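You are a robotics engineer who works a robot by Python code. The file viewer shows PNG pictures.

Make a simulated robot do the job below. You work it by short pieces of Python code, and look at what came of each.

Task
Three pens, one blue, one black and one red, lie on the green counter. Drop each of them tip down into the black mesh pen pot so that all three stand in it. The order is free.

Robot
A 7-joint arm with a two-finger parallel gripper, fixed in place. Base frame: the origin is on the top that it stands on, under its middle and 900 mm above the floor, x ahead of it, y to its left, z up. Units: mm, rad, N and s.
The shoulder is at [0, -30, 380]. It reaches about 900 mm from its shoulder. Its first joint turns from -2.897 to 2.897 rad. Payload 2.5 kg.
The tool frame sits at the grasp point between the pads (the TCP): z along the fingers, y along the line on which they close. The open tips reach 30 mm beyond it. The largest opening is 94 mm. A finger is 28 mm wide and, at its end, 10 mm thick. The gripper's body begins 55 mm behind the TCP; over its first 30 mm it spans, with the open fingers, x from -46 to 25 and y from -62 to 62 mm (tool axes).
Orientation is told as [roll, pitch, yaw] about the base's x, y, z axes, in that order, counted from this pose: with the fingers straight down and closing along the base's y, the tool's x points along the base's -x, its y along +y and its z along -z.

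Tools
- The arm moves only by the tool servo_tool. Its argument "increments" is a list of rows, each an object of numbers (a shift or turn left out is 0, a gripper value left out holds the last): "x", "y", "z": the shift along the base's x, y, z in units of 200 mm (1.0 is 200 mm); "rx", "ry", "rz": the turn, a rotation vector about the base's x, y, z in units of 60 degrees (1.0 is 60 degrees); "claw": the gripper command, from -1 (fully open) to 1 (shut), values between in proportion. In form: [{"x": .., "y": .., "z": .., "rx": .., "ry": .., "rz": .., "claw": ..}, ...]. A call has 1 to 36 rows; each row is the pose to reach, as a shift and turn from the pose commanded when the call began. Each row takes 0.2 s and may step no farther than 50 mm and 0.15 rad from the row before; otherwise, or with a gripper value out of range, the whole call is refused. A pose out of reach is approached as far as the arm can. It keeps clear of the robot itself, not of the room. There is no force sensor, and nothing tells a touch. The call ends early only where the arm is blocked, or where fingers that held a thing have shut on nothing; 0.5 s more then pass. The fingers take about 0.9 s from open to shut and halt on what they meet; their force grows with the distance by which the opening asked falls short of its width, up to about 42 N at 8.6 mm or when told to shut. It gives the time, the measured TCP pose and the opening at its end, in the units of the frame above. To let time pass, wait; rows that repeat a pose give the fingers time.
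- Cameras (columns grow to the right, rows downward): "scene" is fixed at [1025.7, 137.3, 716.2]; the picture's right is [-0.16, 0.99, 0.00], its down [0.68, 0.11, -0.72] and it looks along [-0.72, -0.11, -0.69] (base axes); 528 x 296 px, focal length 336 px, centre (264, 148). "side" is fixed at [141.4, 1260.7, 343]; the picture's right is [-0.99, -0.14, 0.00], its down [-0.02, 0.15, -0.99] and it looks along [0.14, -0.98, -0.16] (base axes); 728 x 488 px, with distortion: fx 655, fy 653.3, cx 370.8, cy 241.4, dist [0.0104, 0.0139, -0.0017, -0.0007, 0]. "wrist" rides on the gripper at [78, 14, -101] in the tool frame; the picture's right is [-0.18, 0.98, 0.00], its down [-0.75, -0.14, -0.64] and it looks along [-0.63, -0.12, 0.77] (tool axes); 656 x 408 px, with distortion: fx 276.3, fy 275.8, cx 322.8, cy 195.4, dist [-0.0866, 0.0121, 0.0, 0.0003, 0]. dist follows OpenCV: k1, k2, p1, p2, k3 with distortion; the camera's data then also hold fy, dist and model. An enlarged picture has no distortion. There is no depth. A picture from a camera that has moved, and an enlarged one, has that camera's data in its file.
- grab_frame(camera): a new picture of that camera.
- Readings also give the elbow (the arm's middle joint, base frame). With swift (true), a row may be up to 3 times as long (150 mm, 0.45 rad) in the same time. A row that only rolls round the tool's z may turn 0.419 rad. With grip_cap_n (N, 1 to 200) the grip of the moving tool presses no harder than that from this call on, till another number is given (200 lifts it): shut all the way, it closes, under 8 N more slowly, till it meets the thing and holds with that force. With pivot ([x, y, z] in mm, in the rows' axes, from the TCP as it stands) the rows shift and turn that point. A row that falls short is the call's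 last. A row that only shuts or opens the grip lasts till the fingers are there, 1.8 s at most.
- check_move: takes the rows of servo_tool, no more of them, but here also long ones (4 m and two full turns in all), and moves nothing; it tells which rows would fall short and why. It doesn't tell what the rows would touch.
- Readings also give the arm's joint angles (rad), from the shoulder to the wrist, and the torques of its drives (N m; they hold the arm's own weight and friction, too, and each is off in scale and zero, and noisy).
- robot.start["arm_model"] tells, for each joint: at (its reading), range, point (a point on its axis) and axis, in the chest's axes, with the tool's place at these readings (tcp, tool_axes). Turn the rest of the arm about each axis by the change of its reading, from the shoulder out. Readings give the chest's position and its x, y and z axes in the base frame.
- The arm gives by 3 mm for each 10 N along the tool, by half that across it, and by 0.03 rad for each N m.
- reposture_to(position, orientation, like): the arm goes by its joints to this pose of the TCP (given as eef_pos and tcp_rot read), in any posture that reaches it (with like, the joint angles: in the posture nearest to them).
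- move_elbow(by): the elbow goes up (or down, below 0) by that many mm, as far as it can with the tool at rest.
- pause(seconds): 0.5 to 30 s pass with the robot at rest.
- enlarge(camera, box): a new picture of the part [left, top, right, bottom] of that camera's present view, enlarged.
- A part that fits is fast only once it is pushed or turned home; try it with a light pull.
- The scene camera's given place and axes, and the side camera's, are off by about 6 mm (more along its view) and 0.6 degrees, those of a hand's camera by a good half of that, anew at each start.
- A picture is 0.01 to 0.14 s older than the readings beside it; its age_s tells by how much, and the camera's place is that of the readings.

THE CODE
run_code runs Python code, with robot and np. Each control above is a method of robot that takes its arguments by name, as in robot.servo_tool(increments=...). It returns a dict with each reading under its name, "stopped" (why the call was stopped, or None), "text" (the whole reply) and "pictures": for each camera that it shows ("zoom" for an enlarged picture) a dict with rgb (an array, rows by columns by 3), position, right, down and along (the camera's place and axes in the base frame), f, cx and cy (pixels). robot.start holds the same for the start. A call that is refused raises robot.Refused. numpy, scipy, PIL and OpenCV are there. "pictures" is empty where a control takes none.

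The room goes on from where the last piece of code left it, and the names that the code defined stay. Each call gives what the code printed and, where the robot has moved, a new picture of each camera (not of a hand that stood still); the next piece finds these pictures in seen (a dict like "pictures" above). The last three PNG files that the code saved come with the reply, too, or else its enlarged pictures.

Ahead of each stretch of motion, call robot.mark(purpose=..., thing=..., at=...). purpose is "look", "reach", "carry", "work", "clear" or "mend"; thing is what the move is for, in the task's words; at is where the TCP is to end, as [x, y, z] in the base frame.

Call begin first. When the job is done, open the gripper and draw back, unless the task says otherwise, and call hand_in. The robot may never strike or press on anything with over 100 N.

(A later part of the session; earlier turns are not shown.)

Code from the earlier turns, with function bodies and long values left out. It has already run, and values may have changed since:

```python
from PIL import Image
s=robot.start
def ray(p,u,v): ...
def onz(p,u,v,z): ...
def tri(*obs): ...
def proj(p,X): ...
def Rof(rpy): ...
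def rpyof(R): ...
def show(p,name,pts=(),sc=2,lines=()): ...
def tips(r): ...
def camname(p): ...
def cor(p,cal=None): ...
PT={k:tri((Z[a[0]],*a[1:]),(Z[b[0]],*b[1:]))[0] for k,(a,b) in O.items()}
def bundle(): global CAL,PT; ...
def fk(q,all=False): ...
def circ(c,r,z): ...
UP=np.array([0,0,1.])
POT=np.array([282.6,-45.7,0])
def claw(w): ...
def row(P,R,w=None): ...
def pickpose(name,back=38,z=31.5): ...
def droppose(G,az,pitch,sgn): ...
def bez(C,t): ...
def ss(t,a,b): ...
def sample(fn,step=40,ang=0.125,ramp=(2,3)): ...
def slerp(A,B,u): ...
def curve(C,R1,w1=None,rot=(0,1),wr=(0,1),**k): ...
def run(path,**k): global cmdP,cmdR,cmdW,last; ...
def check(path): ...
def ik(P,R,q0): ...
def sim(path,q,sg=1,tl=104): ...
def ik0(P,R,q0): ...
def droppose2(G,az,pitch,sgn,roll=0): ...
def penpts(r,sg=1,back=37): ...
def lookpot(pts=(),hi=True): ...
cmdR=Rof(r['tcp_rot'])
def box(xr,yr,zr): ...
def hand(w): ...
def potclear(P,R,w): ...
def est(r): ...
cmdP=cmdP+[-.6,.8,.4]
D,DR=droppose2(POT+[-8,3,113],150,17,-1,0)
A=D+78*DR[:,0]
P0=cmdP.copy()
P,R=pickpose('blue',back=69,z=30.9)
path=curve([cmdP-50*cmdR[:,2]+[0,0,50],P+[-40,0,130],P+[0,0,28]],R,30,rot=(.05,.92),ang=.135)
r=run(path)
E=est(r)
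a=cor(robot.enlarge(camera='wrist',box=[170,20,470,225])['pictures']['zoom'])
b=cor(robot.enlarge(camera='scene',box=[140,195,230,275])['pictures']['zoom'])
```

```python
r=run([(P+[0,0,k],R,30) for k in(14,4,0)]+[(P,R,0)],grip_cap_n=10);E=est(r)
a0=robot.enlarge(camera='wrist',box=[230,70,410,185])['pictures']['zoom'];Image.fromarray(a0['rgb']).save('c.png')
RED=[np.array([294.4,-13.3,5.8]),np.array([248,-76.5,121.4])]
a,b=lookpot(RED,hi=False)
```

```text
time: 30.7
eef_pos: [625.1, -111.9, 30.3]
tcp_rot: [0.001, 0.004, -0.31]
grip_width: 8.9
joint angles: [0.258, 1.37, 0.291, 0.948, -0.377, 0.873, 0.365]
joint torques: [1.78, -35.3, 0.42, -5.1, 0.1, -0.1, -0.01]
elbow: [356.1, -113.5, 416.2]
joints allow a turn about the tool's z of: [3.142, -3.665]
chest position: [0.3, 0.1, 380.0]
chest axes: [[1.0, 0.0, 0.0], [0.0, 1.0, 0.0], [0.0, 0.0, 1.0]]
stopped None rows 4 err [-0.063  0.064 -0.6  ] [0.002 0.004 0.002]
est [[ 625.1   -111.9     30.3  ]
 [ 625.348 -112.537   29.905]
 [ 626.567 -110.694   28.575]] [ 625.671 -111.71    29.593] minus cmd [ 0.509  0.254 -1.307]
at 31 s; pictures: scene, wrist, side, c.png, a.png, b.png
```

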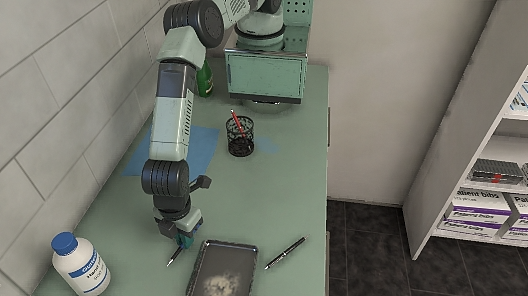

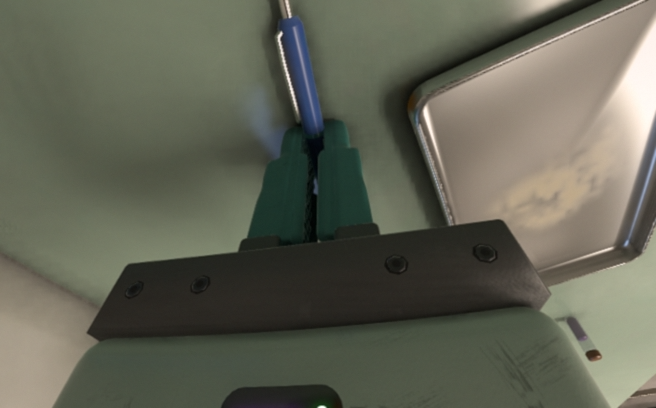

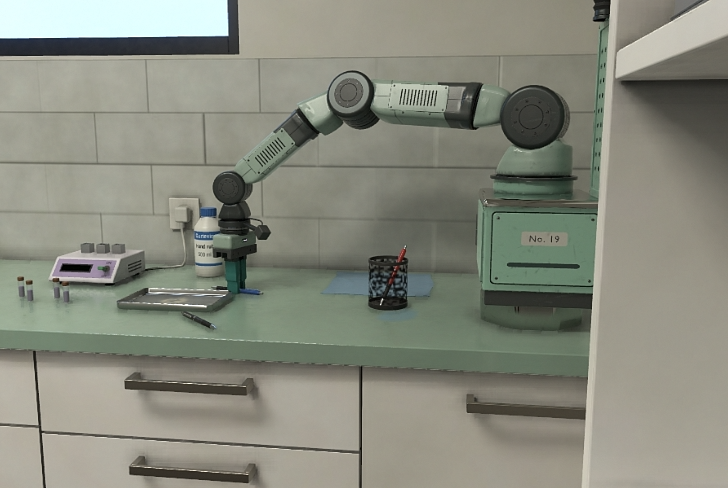

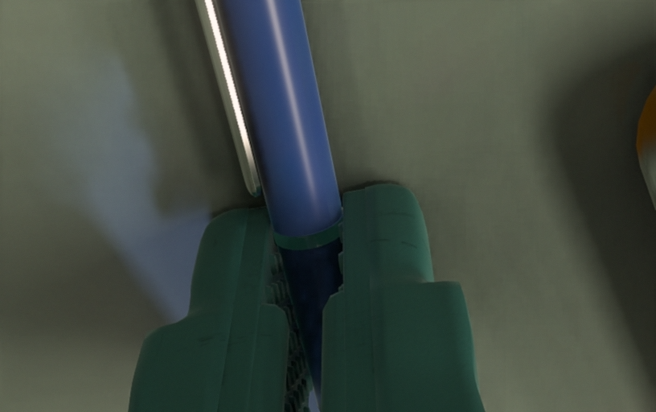

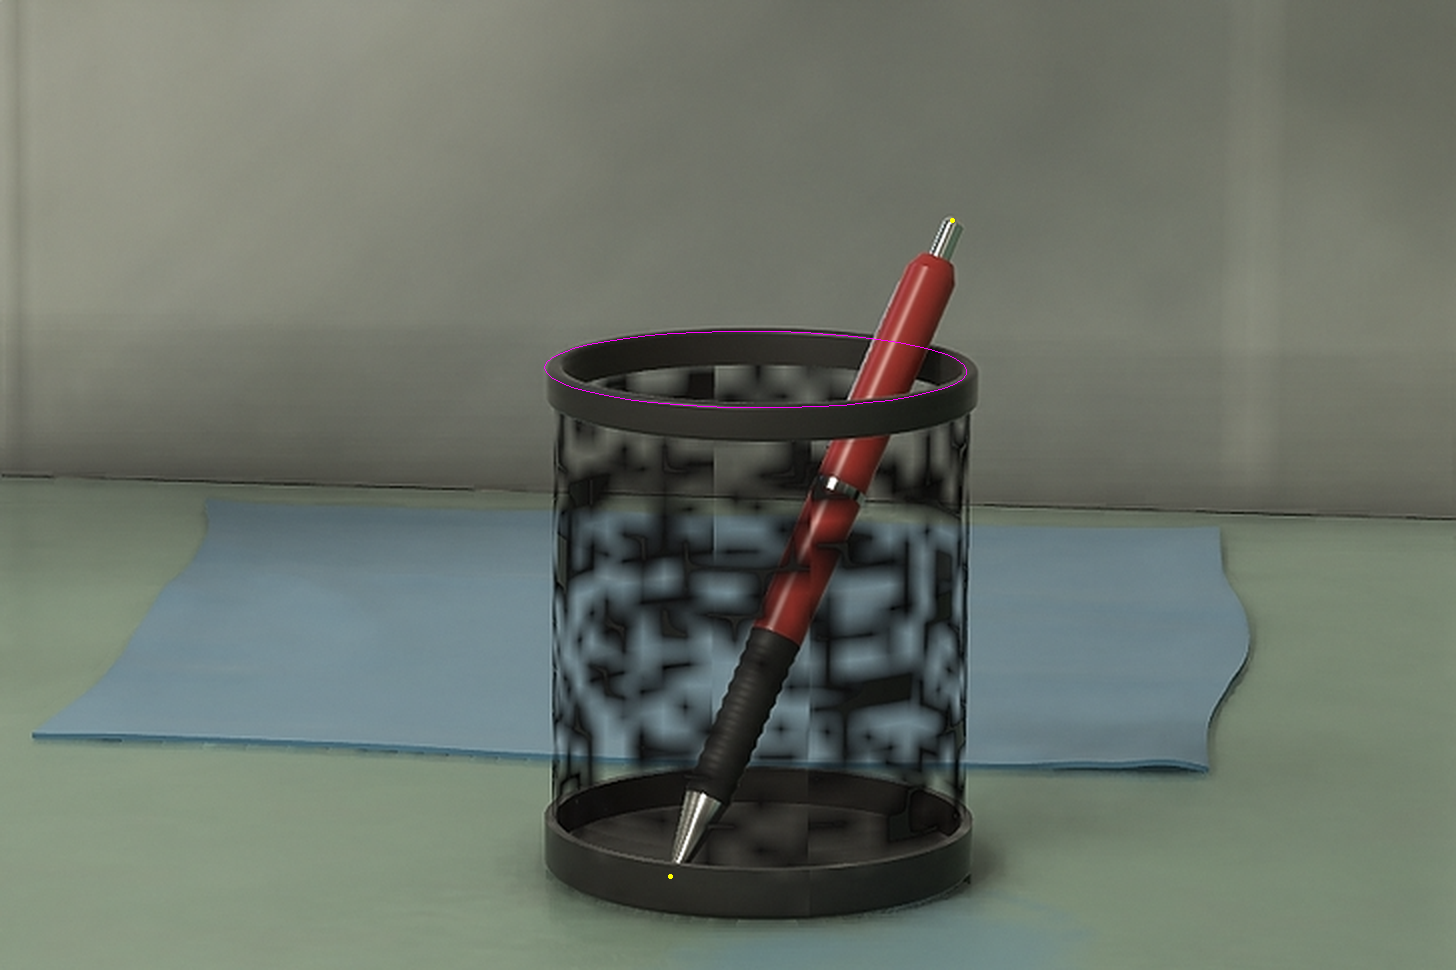

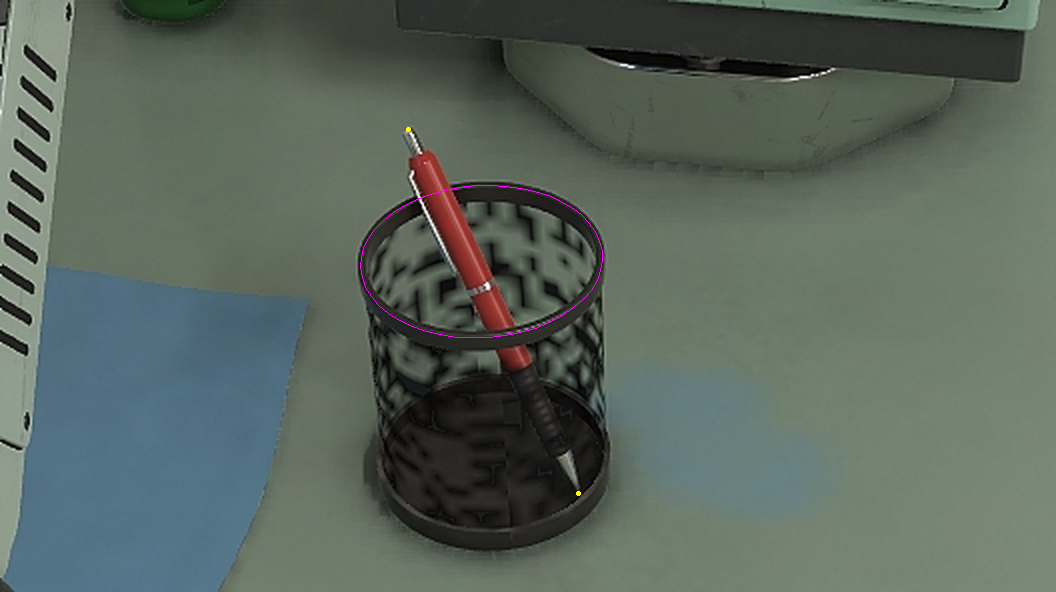

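```python
POT=np.array([282.,-45.7,0])
def seg(a,b,n=48): return np.linspace(a,b,n)
def mind(A,B): return np.linalg.norm(A[:,None]-B[None],axis=2).min()
def report(D,DR,sg,others,w=30):
    tip=D+DR@[sg*74,0,25];top=D+DR@[-sg*69,0,25]
    return dict(tip=(tip-POT).round(0),rim=potclear(D-[0,0,1],DR,w),hand=[round(mind(hand(w)@DR.T+D,seg(*o))-5,1) for o in others],pen=[round(mind(seg(tip,top),seg(*o))-10,1) for o in others],fall=[round(mind(seg(tip,tip*[1,1,0]),seg(*o))-5,1) for o in others])
D,DR=droppose2(POT+[2,-14,120],182,13,-1,-.18);print(D,DR[:,0],report(D,DR,-1,[RED]))
A=D+72*(DR[:,0]+UP)/2;P0=cmdP.copy()
path=curve([P0+[0,0,110],A+[130,0,25],A],DR,rot=(.1,.95),ang=.135)
sim(path+[(D,DR,None)],r['joint angles'],-1,74);check(path+[(D,DR,None)])
```

```text
[308.831 -58.833 125.736] [-0.215 -0.187  0.959] {'tip': array([18., -0., 49.]), 'rim': (np.float64(3.7), np.float64(89.5)), 'hand': [np.float64(23.0)], 'pen': [np.float64(14.8)], 'fall': [np.float64(19.1)]}
[ 624. -112.   44.] [ 0.21  1.32  0.18  0.99 -0.24  0.85  0.3 ] tip [ 695. -134.   18.] cam [543. -71. 149.] wr [ 624. -112.  249.]
[ 617. -110.   69.] [ 0.19  1.24  0.12  1.07 -0.15  0.84  0.26] tip [ 688. -133.   43.] cam [536. -69. 174.] wr [ 618. -110.  274.]
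[ 599. -106.   99.] [ 0.17  1.17  0.08  1.12 -0.08  0.93  0.21] tip [ 668. -127.   68.] cam [525. -69. 210.] wr [ 614. -109.  303.]
[ 581. -102.  119.] [ 0.15  1.14  0.05  1.11 -0.04  1.07  0.15] tip [ 647. -119.   80.] cam [517. -70. 239.] wr [ 618. -110.  321.]
[562. -98. 134.] [ 0.14  1.14  0.04  1.09 -0.02  1.21  0.1 ] tip [ 624. -112.   88.] cam [512. -72. 261.] wr [ 622. -109.  330.]
[544. -95. 147.] [ 0.14  1.14  0.02  1.07 -0.01  1.35  0.06] tip [ 601. -105.   93.] cam [507. -73. 279.] wr [ 626. -108.  334.]
[526. -91. 157.] [ 0.13  1.15  0.02  1.05 -0.    1.47  0.02] tip [576. -98.  98.] cam [503. -75. 294.] wr [ 629. -106.  334.]
[506. -88. 167.] [ 0.12  1.16  0.01  1.04 -0.01  1.59 -0.02] tip [550. -91. 102.] cam [500. -75. 305.] wr [ 630. -102.  330.]
[487. -84. 175.] [ 0.11  1.17  0.01  1.05 -0.01  1.69 -0.05] tip [522. -84. 105.] cam [495. -76. 313.] wr [628. -98. 322.]
[466. -81. 182.] [ 0.1   1.17  0.01  1.08 -0.03  1.77 -0.09] tip [493. -78. 109.] cam [490. -75. 319.] wr [624. -93. 312.]
[443. -78. 189.] [ 0.09  1.17  0.01  1.13 -0.04  1.84 -0.12] tip [462. -71. 113.] cam [483. -74. 322.] wr [615. -86. 300.]
[419. -74. 194.] [ 0.08  1.16  0.01  1.2  -0.06  1.89 -0.16] tip [429. -66. 117.] cam [472. -73. 323.] wr [602. -79. 286.]
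[391. -71. 199.] [ 0.07  1.15  0.01  1.3  -0.07  1.91 -0.19] tip [393. -60. 121.] cam [458. -70. 321.] wr [583. -71. 270.]
[359. -68. 201.] [ 0.07  1.13  0.01  1.43 -0.09  1.89 -0.21] tip [353. -56. 124.] cam [436. -68. 316.] wr [556. -63. 255.]
[330. -66. 200.] [ 0.06  1.1   0.01  1.54 -0.09  1.84 -0.22] tip [321. -53. 123.] cam [412. -66. 313.] wr [530. -59. 247.]
[311. -66. 198.] [ 0.06  1.07  0.    1.63 -0.09  1.78 -0.22] tip [302. -53. 121.] cam [393. -65. 310.] wr [510. -59. 244.]
[301. -66. 196.] [ 0.06  1.06  0.    1.67 -0.09  1.75 -0.22] tip [292. -53. 120.] cam [383. -65. 309.] wr [501. -59. 242.]
[309. -59. 126.] [ 0.05  1.25  0.01  1.53 -0.08  1.71 -0.2 ] tip [300. -46.  49.] cam [391. -58. 238.] wr [508. -52. 172.]
every row is in reach
at 31 s; pictures: scene, wrist, side
```

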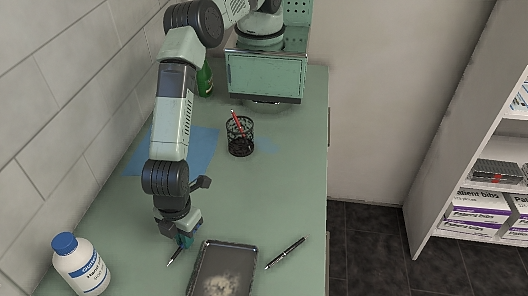

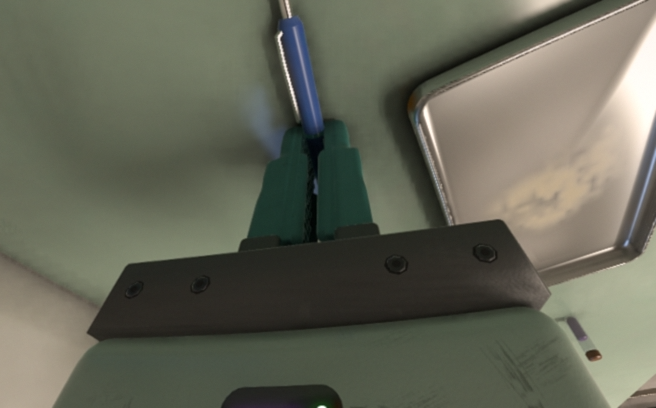

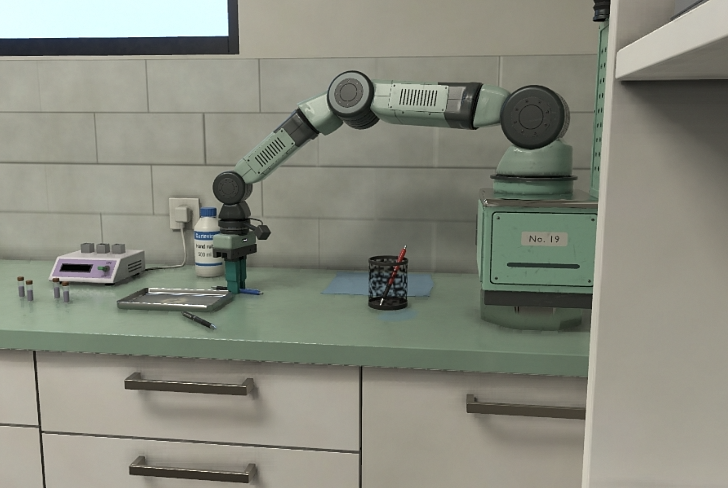

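```python
D,DR=droppose2(POT+[-3,-9,119],182,16,-1,-.12);rep=report(D,DR,-1,[RED],28);print(D,DR[:,0],rep)
assert rep['rim'][0]>6
A=D+71*(DR[:,0]+UP)/2;P0=cmdP.copy()
path=curve([P0+[0,0,110],A+[130,0,25],A],DR,rot=(.12,1),ang=.135)
robot.mark(purpose='carry',thing='blue pen',at=D.tolist())
r=run(path);E=est(r)
a,b=lookpot(penpts(r,-1,70))
```

```text
[303.497 -53.845 126.029] [-0.269 -0.129  0.954] {'tip': array([17.,  1., 49.]), 'rim': (np.float64(7.7), np.float64(94.0)), 'hand': [np.float64(17.7)], 'pen': [np.float64(13.0)], 'fall': [np.float64(17.9)]}
time: 34.6
eef_pos: [294.9, -58.2, 194.2]
tcp_rot: [0.381, 1.272, 0.431]
grip_width: 8.9
joint angles: [0.351, 1.086, 0.419, 1.719, -0.265, 1.738, 0.157]
joint torques: [1.66, -28.24, 1.43, -2.3, 0.45, 1.0, -0.04]
elbow: [324.9, -131.2, 522.0]
joints allow a turn about the tool's z of: [4.189, -3.665]
chest position: [0.3, 0.1, 380.0]
chest axes: [[1.0, 0.0, 0.0], [0.0, 1.0, 0.0], [0.0, 0.0, 1.0]]
stopped None rows 17 err [ 0.963  0.231 -1.208] [-0.006  0.002 -0.002]
est [[294.9   -58.2   194.2  ]
 [293.745 -58.682 195.477]
 [294.975 -58.09  194.101]] [294.54  -58.324 194.592] minus cmd [ 0.603  0.107 -0.816]
at 35 s; pictures: scene, wrist, side, a.png, b.png
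```

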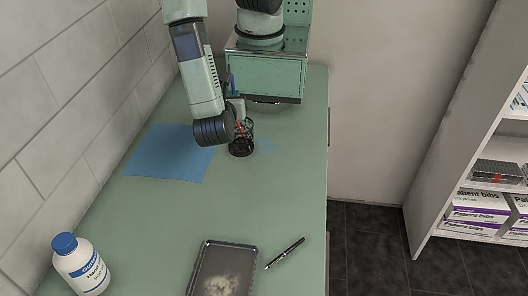

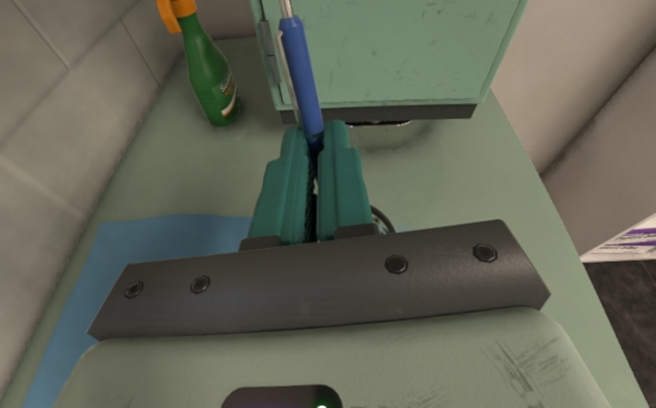

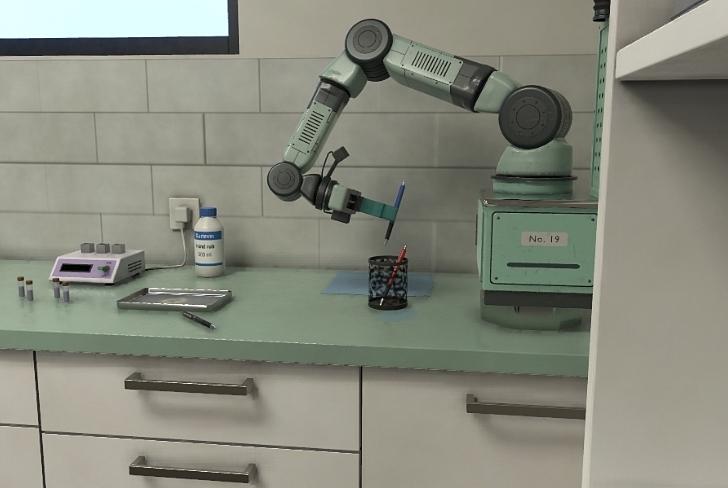

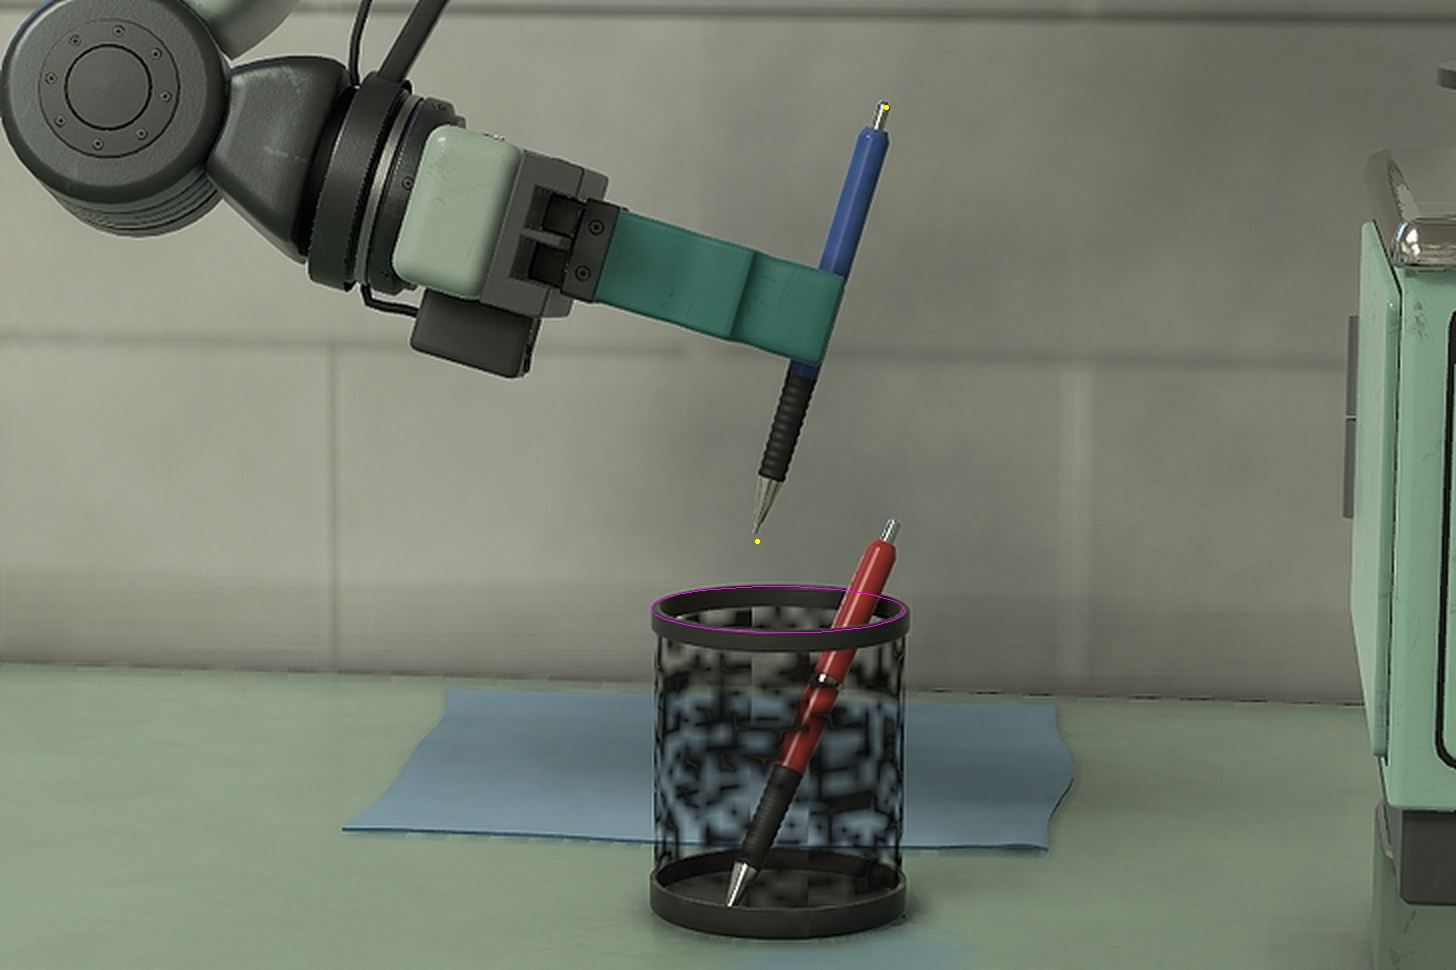

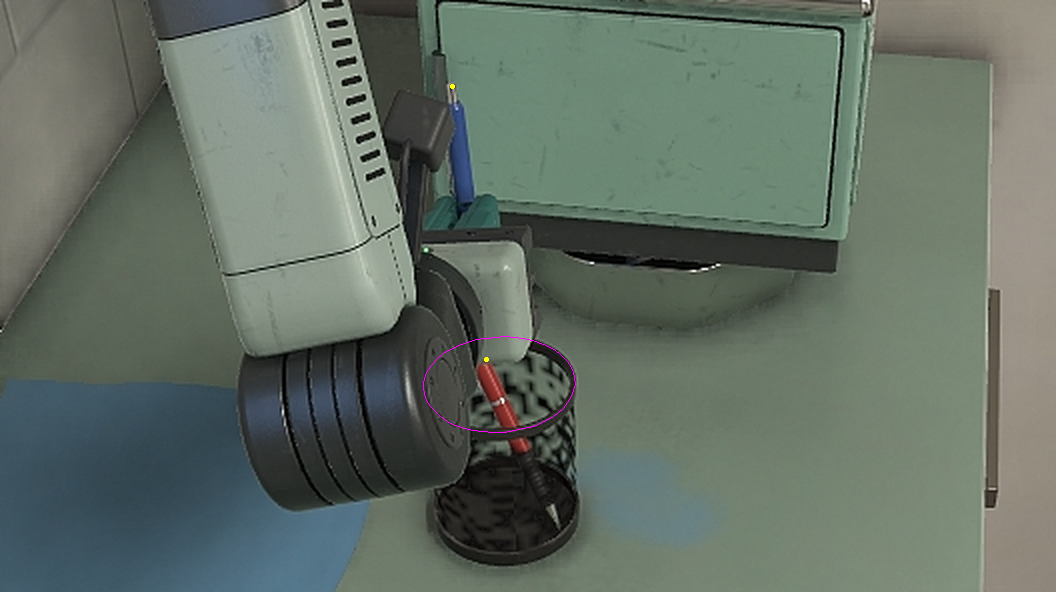

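```python
r=run([(D+(A-D)*k,DR,None) for k in(.84,.54,.26,.08,0)])
robot.mark(purpose='clear',thing='blue pen',at=D.tolist())
r=run([(D,DR,28)])
a,b=lookpot(hi=False)
c=cor(robot.enlarge(camera='wrist',box=[170,70,470,260])['pictures']['zoom']);show(c,'c.png')
```

```text
time: 36.1
eef_pos: [303.5, -51.7, 124.4]
tcp_rot: [0.383, 1.27, 0.432]
grip_width: 8.9
joint angles: [0.302, 1.262, 0.377, 1.583, -0.297, 1.691, 0.148]
joint torques: [1.84, -28.55, 0.84, -2.09, 0.37, 1.09, 0.07]
elbow: [344.5, -121.7, 458.3]
joints allow a turn about the tool's z of: [4.014, -3.665]
chest position: [0.3, 0.1, 380.0]
chest axes: [[1.0, 0.0, 0.0], [0.0, 1.0, 0.0], [0.0, 0.0, 1.0]]
stopped None rows 5 err [ 0.003  2.145 -1.629] [-0.004  0.001 -0.003]
time: 36.8
eef_pos: [303.6, -51.7, 124.3]
tcp_rot: [0.383, 1.27, 0.432]
grip_width: 27.9
joint angles: [0.302, 1.262, 0.377, 1.583, -0.297, 1.691, 0.148]
joint torques: [2.09, -29.0, 1.05, -2.39, 0.45, 1.06, 0.0]
elbow: [344.5, -121.7, 458.3]
joints allow a turn about the tool's z of: [4.014, -3.665]
chest position: [0.3, 0.1, 380.0]
chest axes: [[1.0, 0.0, 0.0], [0.0, 1.0, 0.0], [0.0, 0.0, 1.0]]
stopped None rows 1 err [ 0.103  2.145 -1.729] [-0.004  0.001 -0.003]
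at 37 s; pictures: scene, wrist, side, a.png, b.png, c.png
```

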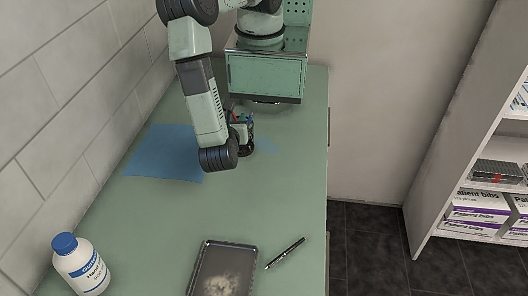

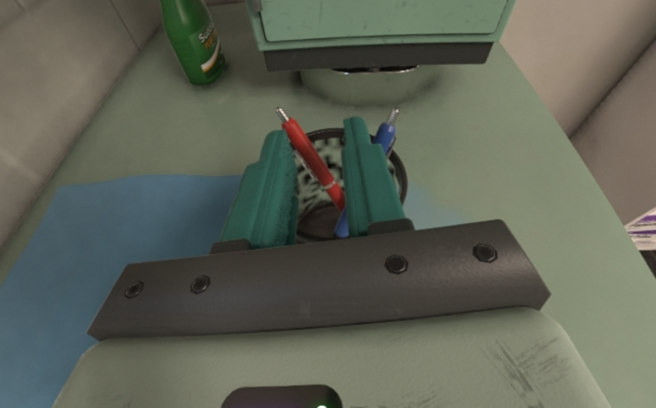

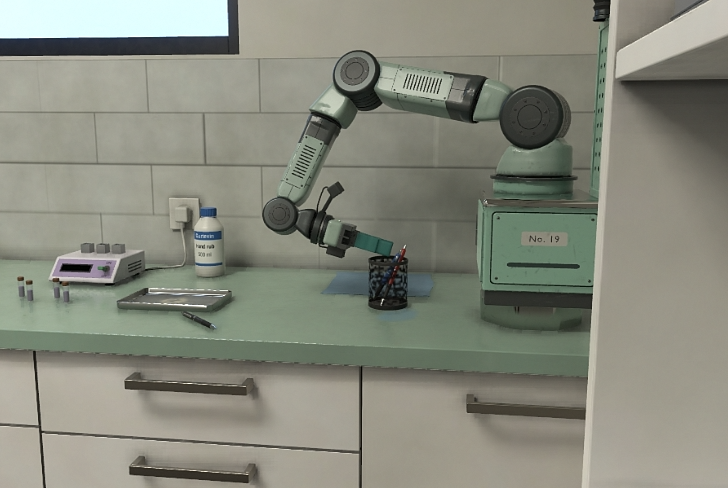

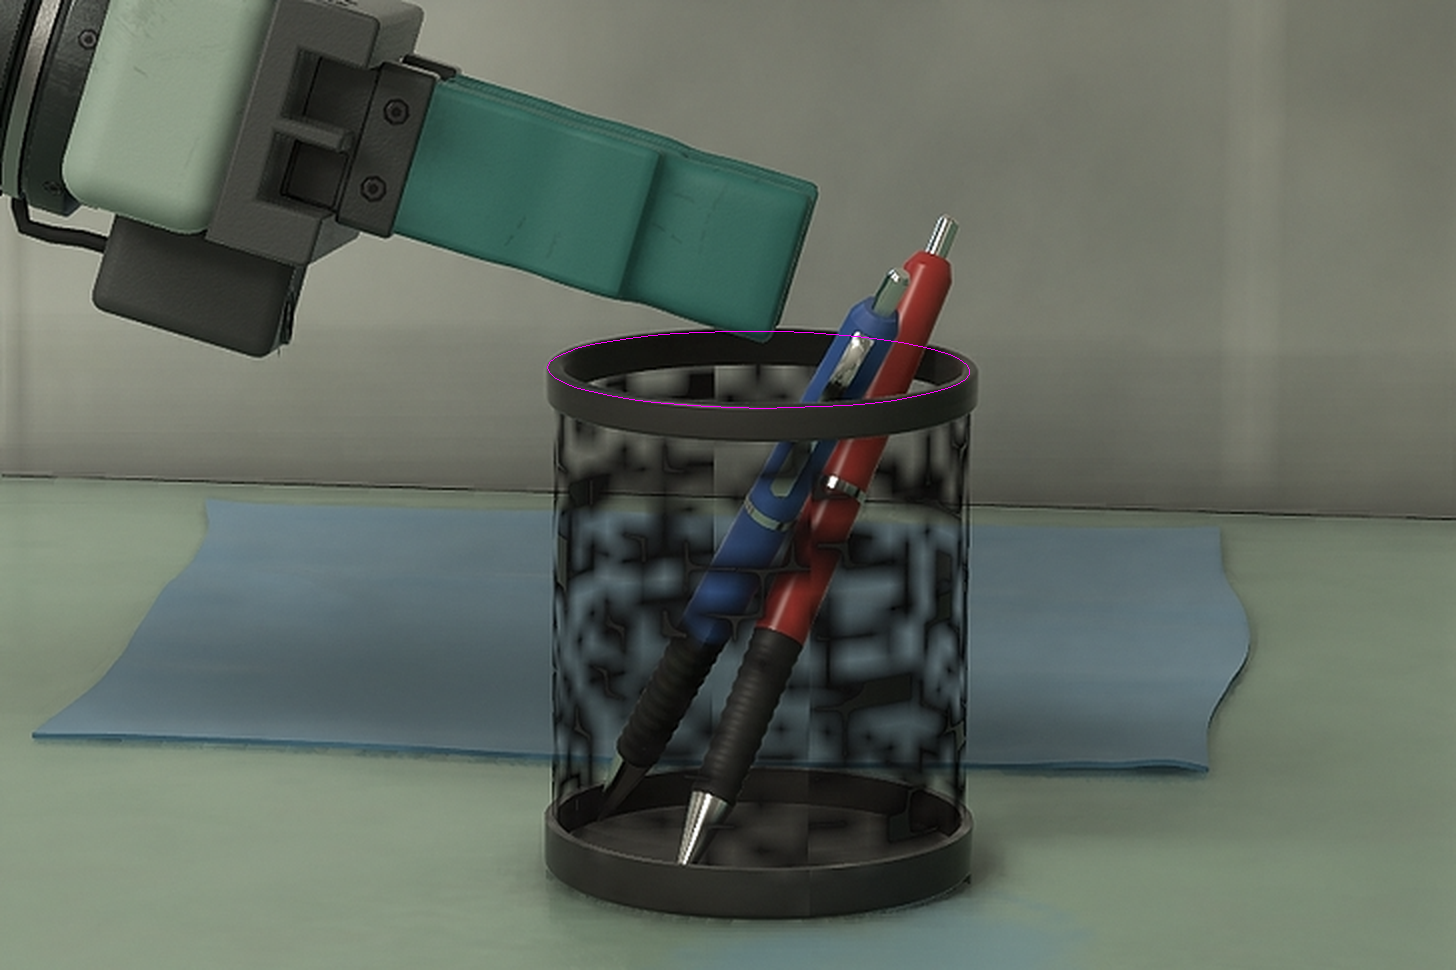

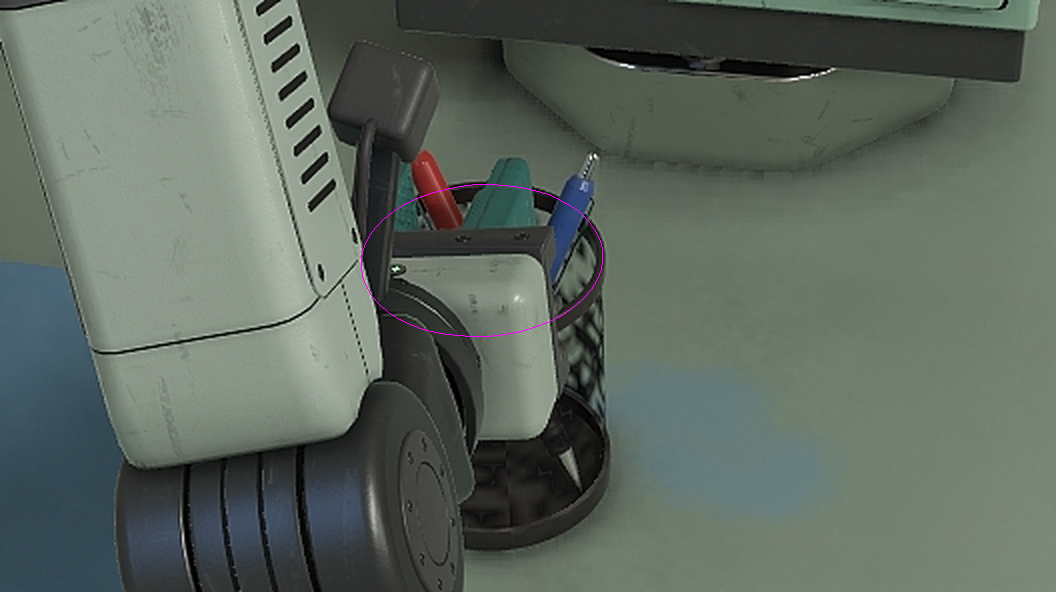

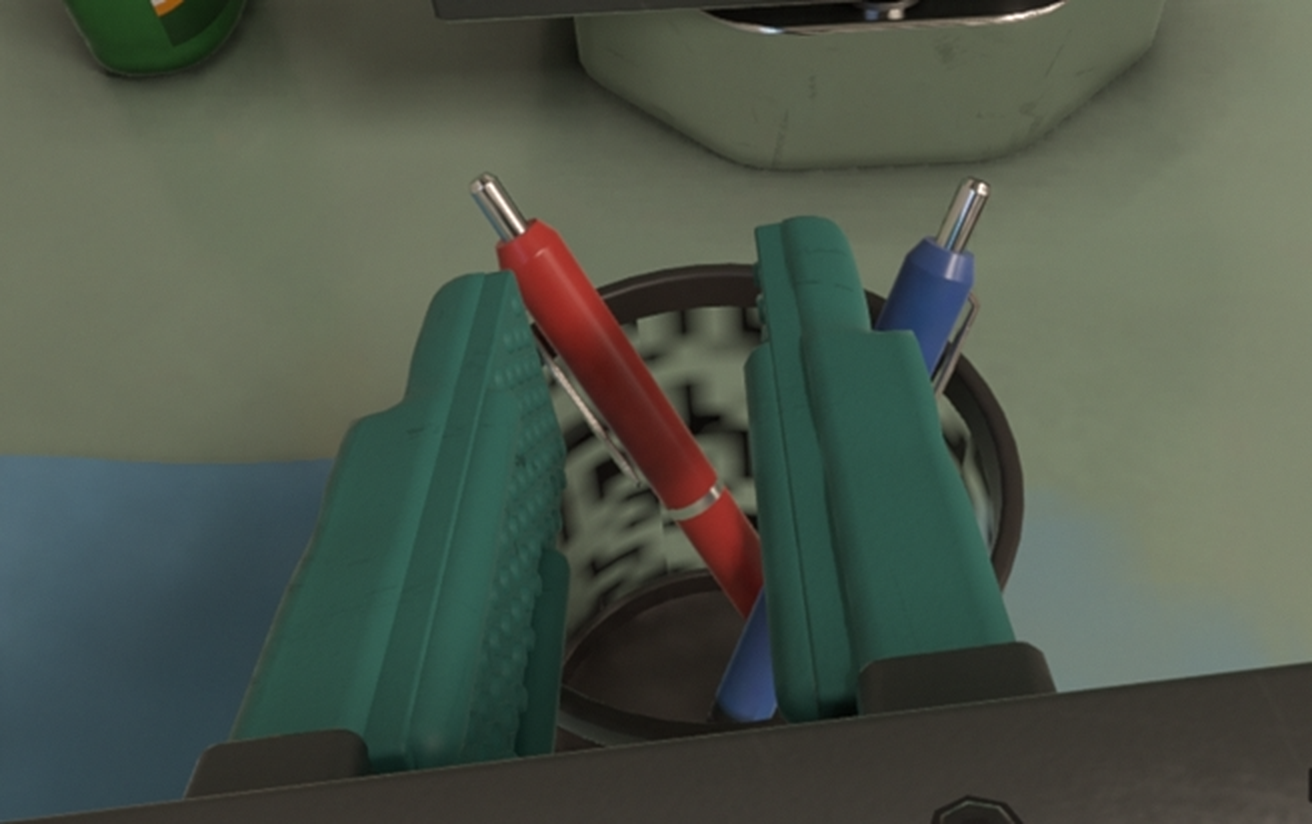

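```python
P,R=pickpose('black',back=69,z=31.0);print(P,rpyof(R))
path=curve([cmdP-50*cmdR[:,2]+[0,0,40],P+[-40,-20,120],P+[0,0,28]],R,30,rot=(.05,.92),ang=.135)
D,DR=droppose2(POT+[8,-8,122],-125,13,1,-.1)
print([float(potclear(*p)[0]) for p in path])
tx=robot.check_move(increments=[row(*p) for p in path+[(P,R,30),(P+[0,0,60],R,30),(D+[0,0,75],DR,30),(D,DR,30)]])['text'];print(tx);assert 'every row' in tx
robot.mark(purpose='reach',thing='black pen',at=P.tolist())
r=run(path);E=est(r)
c=cor(robot.enlarge(camera='wrist',box=[170,20,470,225])['pictures']['zoom']);show(c,'c.png',[PT['black_tip'],PT['black_end']],lines=[[E*[1,1,0]+[0,0,5]+R@[xx,0,0] for xx in(-14,14)]])
a,b=lookpot(hi=False)
```

```text
[617.506 131.023  31.   ] [ 0.     0.    -0.734]
[15.1, 22.3, 30.7, 46.8, 65.5, 82.2, 99.4, 118.7, 139.7, 162.2, 186.0, 211.6, 233.2, 251.9, 269.1, 279.9, 284.2]
every row is in reach
time: 40.8
eef_pos: [616.3, 131.0, 58.3]
tcp_rot: [-0.002, 0.001, -0.732]
grip_width: 30.9
joint angles: [-0.182, 1.314, 0.173, 0.944, -0.215, 0.901, 1.093]
joint torques: [1.56, -35.81, -0.62, -5.34, 0.14, -0.2, 0.15]
elbow: [354.4, 42.1, 436.9]
joints allow a turn about the tool's z of: [2.269, -4.363]
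chest position: [0.3, 0.1, 380.0]
chest axes: [[1.0, 0.0, 0.0], [0.0, 1.0, 0.0], [0.0, 0.0, 1.0]]
stopped None rows 17 err [-1.206 -0.023 -0.7  ] [-0.001  0.002  0.002]
est [[616.3   131.     58.3  ]
 [616.814 131.991  58.974]
 [617.553 130.349  56.451]] [616.889 131.113  57.908] minus cmd [-0.617  0.09  -1.092]
at 41 s; pictures: scene, wrist, side, c.png, a.png, b.png
```

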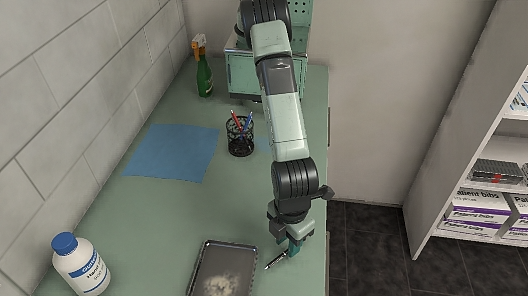

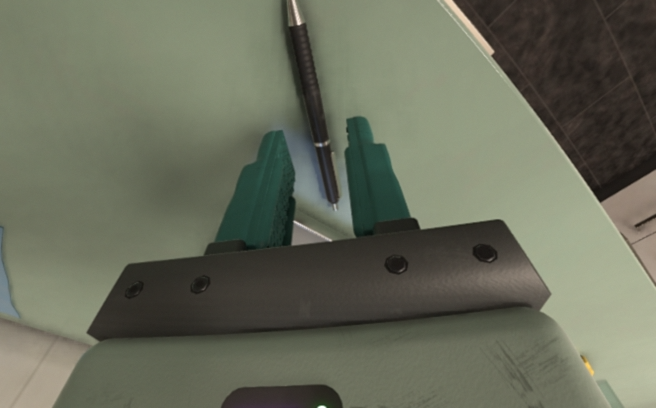

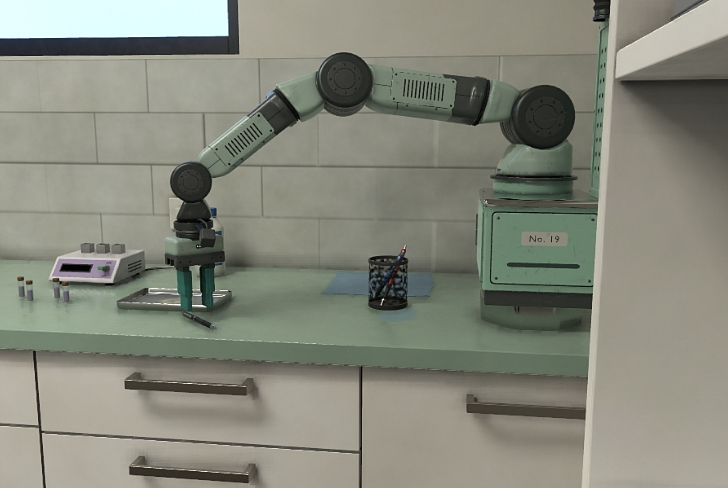

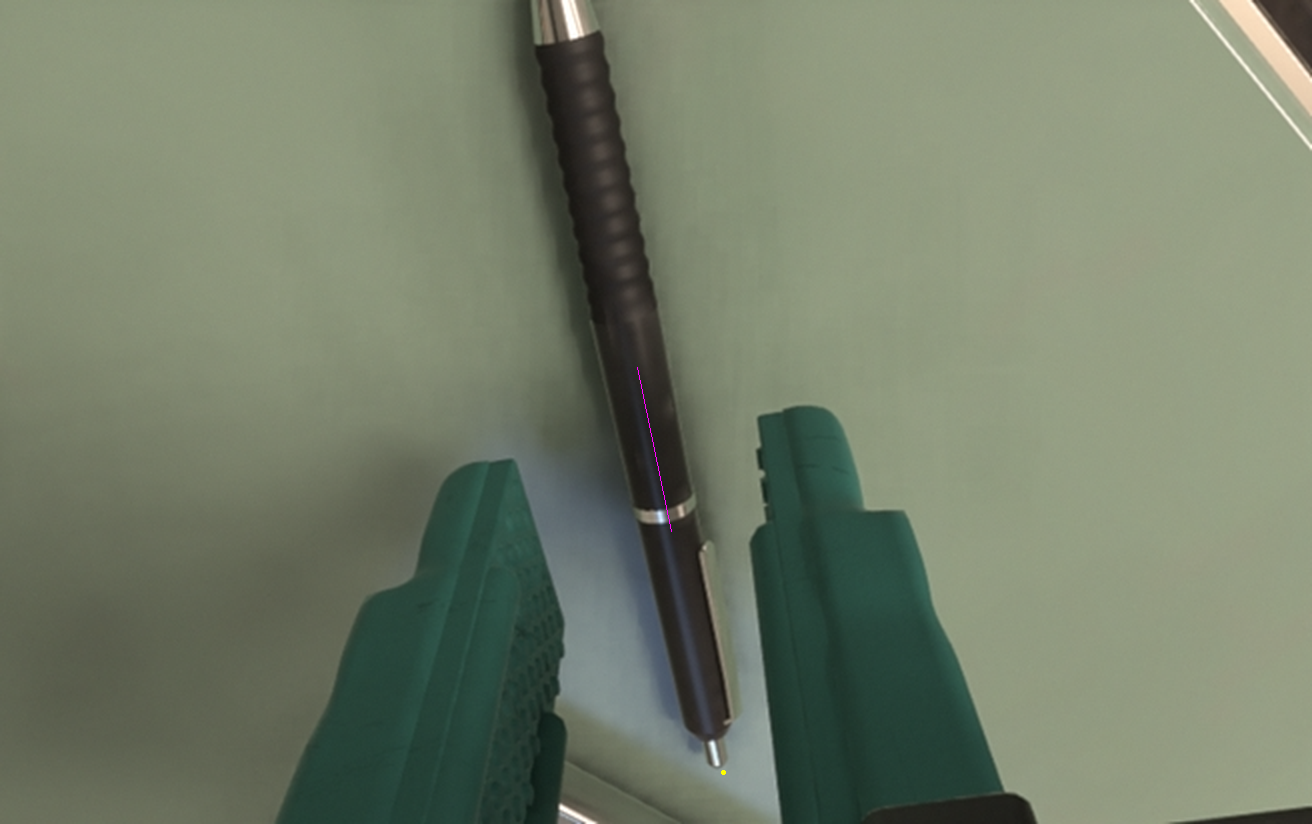

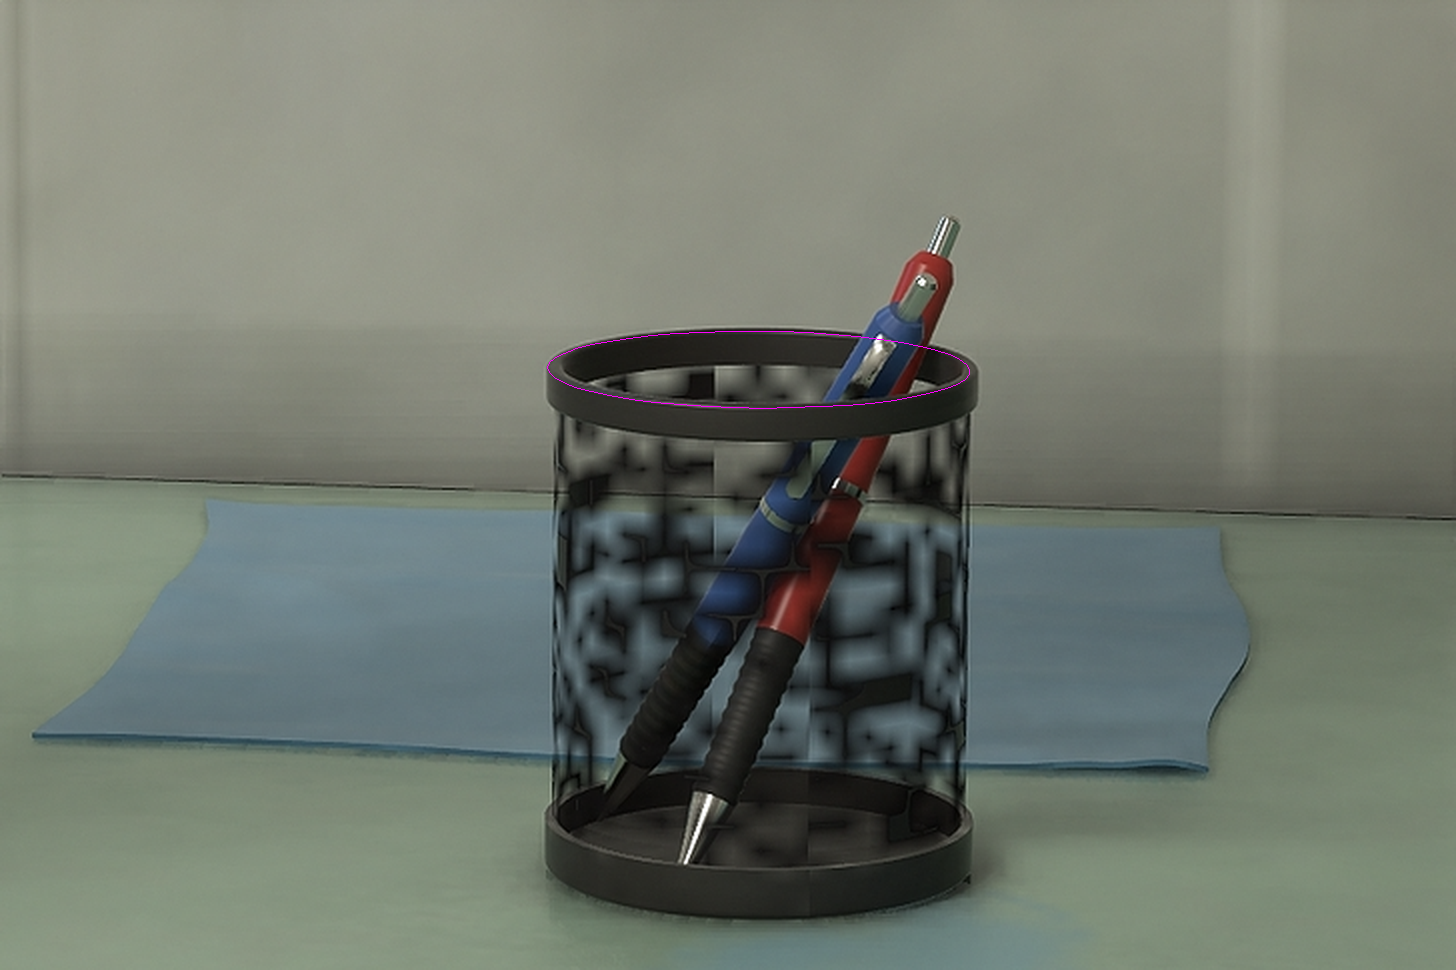

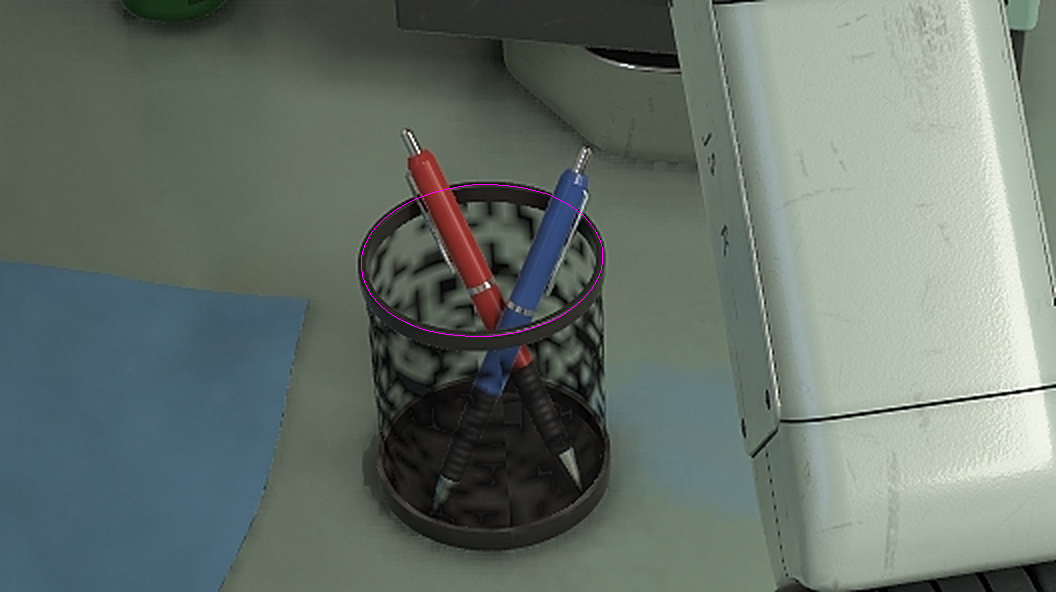

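```python
RED=[tri((a,674/2,878/2),(b,581/2,492/2))[0],tri((a,951/2,219/2),(b,407/2,130/2))[0]]
BLUE=[tri((a,597/2,826/2),(b,433/2,515/2))[0],tri((a,928/2,282/2),(b,587/2,148/2))[0]]
print([x-POT for x in RED],[x-POT for x in BLUE])
P,R=pickpose('black',back=70.5,z=31.0)
r=run([(P+[0,0,k],R,30) for k in(14,4,0)]+[(P,R,0)],grip_cap_n=10);E=est(r)
a0=robot.enlarge(camera='wrist',box=[230,70,410,185])['pictures']['zoom']
b0=robot.enlarge(camera='scene',box=[250,225,320,280])['pictures']['zoom']
c0=robot.enlarge(camera='side',box=[150,285,250,345])['pictures']['zoom']
for G,az,pit,ro in[((4,-9,120),-135,15,-.05),((3,-9,120),-140,16,-.08),((2,-8,119),-145,16,-.1),((3,-6,119),-140,16,0)]:
    D,DR=droppose2(POT+G,az,pit,1,ro);print(G,az,pit,ro,report(D,DR,1,[RED,BLUE],28))
    A=D+71*(-DR[:,0]+UP)/2;P0=cmdP.copy()
    path=curve([P0+[0,0,110],A+[110,60,25],A],DR,rot=(.12,1),ang=.135);print(len(path));check(path+[(D,DR,None)])
```

```text
[array([11.695, 33.01 ,  5.849]), array([-33.572, -31.364, 121.522])] [array([ 31.454, -15.11 ,   4.32 ]), array([-34.501,  29.681, 119.882])]
time: 43.7
eef_pos: [617.0, 131.3, 30.2]
tcp_rot: [-0.002, 0.001, -0.732]
grip_width: 8.9
joint angles: [-0.187, 1.377, 0.166, 0.901, -0.215, 0.881, 1.089]
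joint torques: [2.31, -35.36, -0.4, -5.1, 0.15, -0.1, 0.03]
elbow: [357.9, 43.4, 414.7]
joints allow a turn about the tool's z of: [2.269, -4.363]
chest position: [0.3, 0.1, 380.0]
chest axes: [[1.0, 0.0, 0.0], [0.0, 1.0, 0.0], [0.0, 0.0, 1.0]]
stopped None rows 4 err [ 0.608 -0.728 -0.8  ] [-0.001  0.002  0.002]
est [[617.    131.3    30.2  ]
 [616.144 131.166  30.152]
 [617.653 131.149  28.351]] [616.932 131.205  29.568] minus cmd [ 0.54  -0.823 -1.432]
(4, -9, 120) -135 15 -0.05 {'tip': array([15.,  7., 49.]), 'rim': (np.float64(8.1), np.float64(44.7)), 'hand': [np.float64(20.8), np.float64(12.7)], 'pen': [np.float64(9.6), np.float64(0.3)], 'fall': [np.float64(12.6), np.float64(4.6)]}
20
every row is in reach
(3, -9, 120) -140 16 -0.08 {'tip': array([15.,  9., 49.]), 'rim': (np.float64(8.3), np.float64(46.3)), 'hand': [np.float64(21.7), np.float64(11.9)], 'pen': [np.float64(9.4), np.float64(1.0)], 'fall': [np.float64(11.7), np.float64(5.7)]}
21
every row is in reach
(2, -8, 119) -145 16 -0.1 {'tip': array([15., 10., 48.]), 'rim': (np.float64(8.7), np.float64(44.9)), 'hand': [np.float64(22.5), np.float64(10.3)], 'pen': [np.float64(8.6), np.float64(1.0)], 'fall': [np.float64(10.8), np.float64(6.4)]}
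21
every row is in reach
(3, -6, 119) -140 16 0 {'tip': array([19.,  7., 48.]), 'rim': (np.float64(9.7), np.float64(47.5)), 'hand': [np.float64(22.5), np.float64(9.3)], 'pen': [np.float64(12.9), np.float64(3.1)], 'fall': [np.float64(15.7), np.float64(6.7)]}
21
every row is in reach
at 44 s; pictures: scene, wrist, side, 103_zoom.png, 104_zoom.png, 105_zoom.png
```

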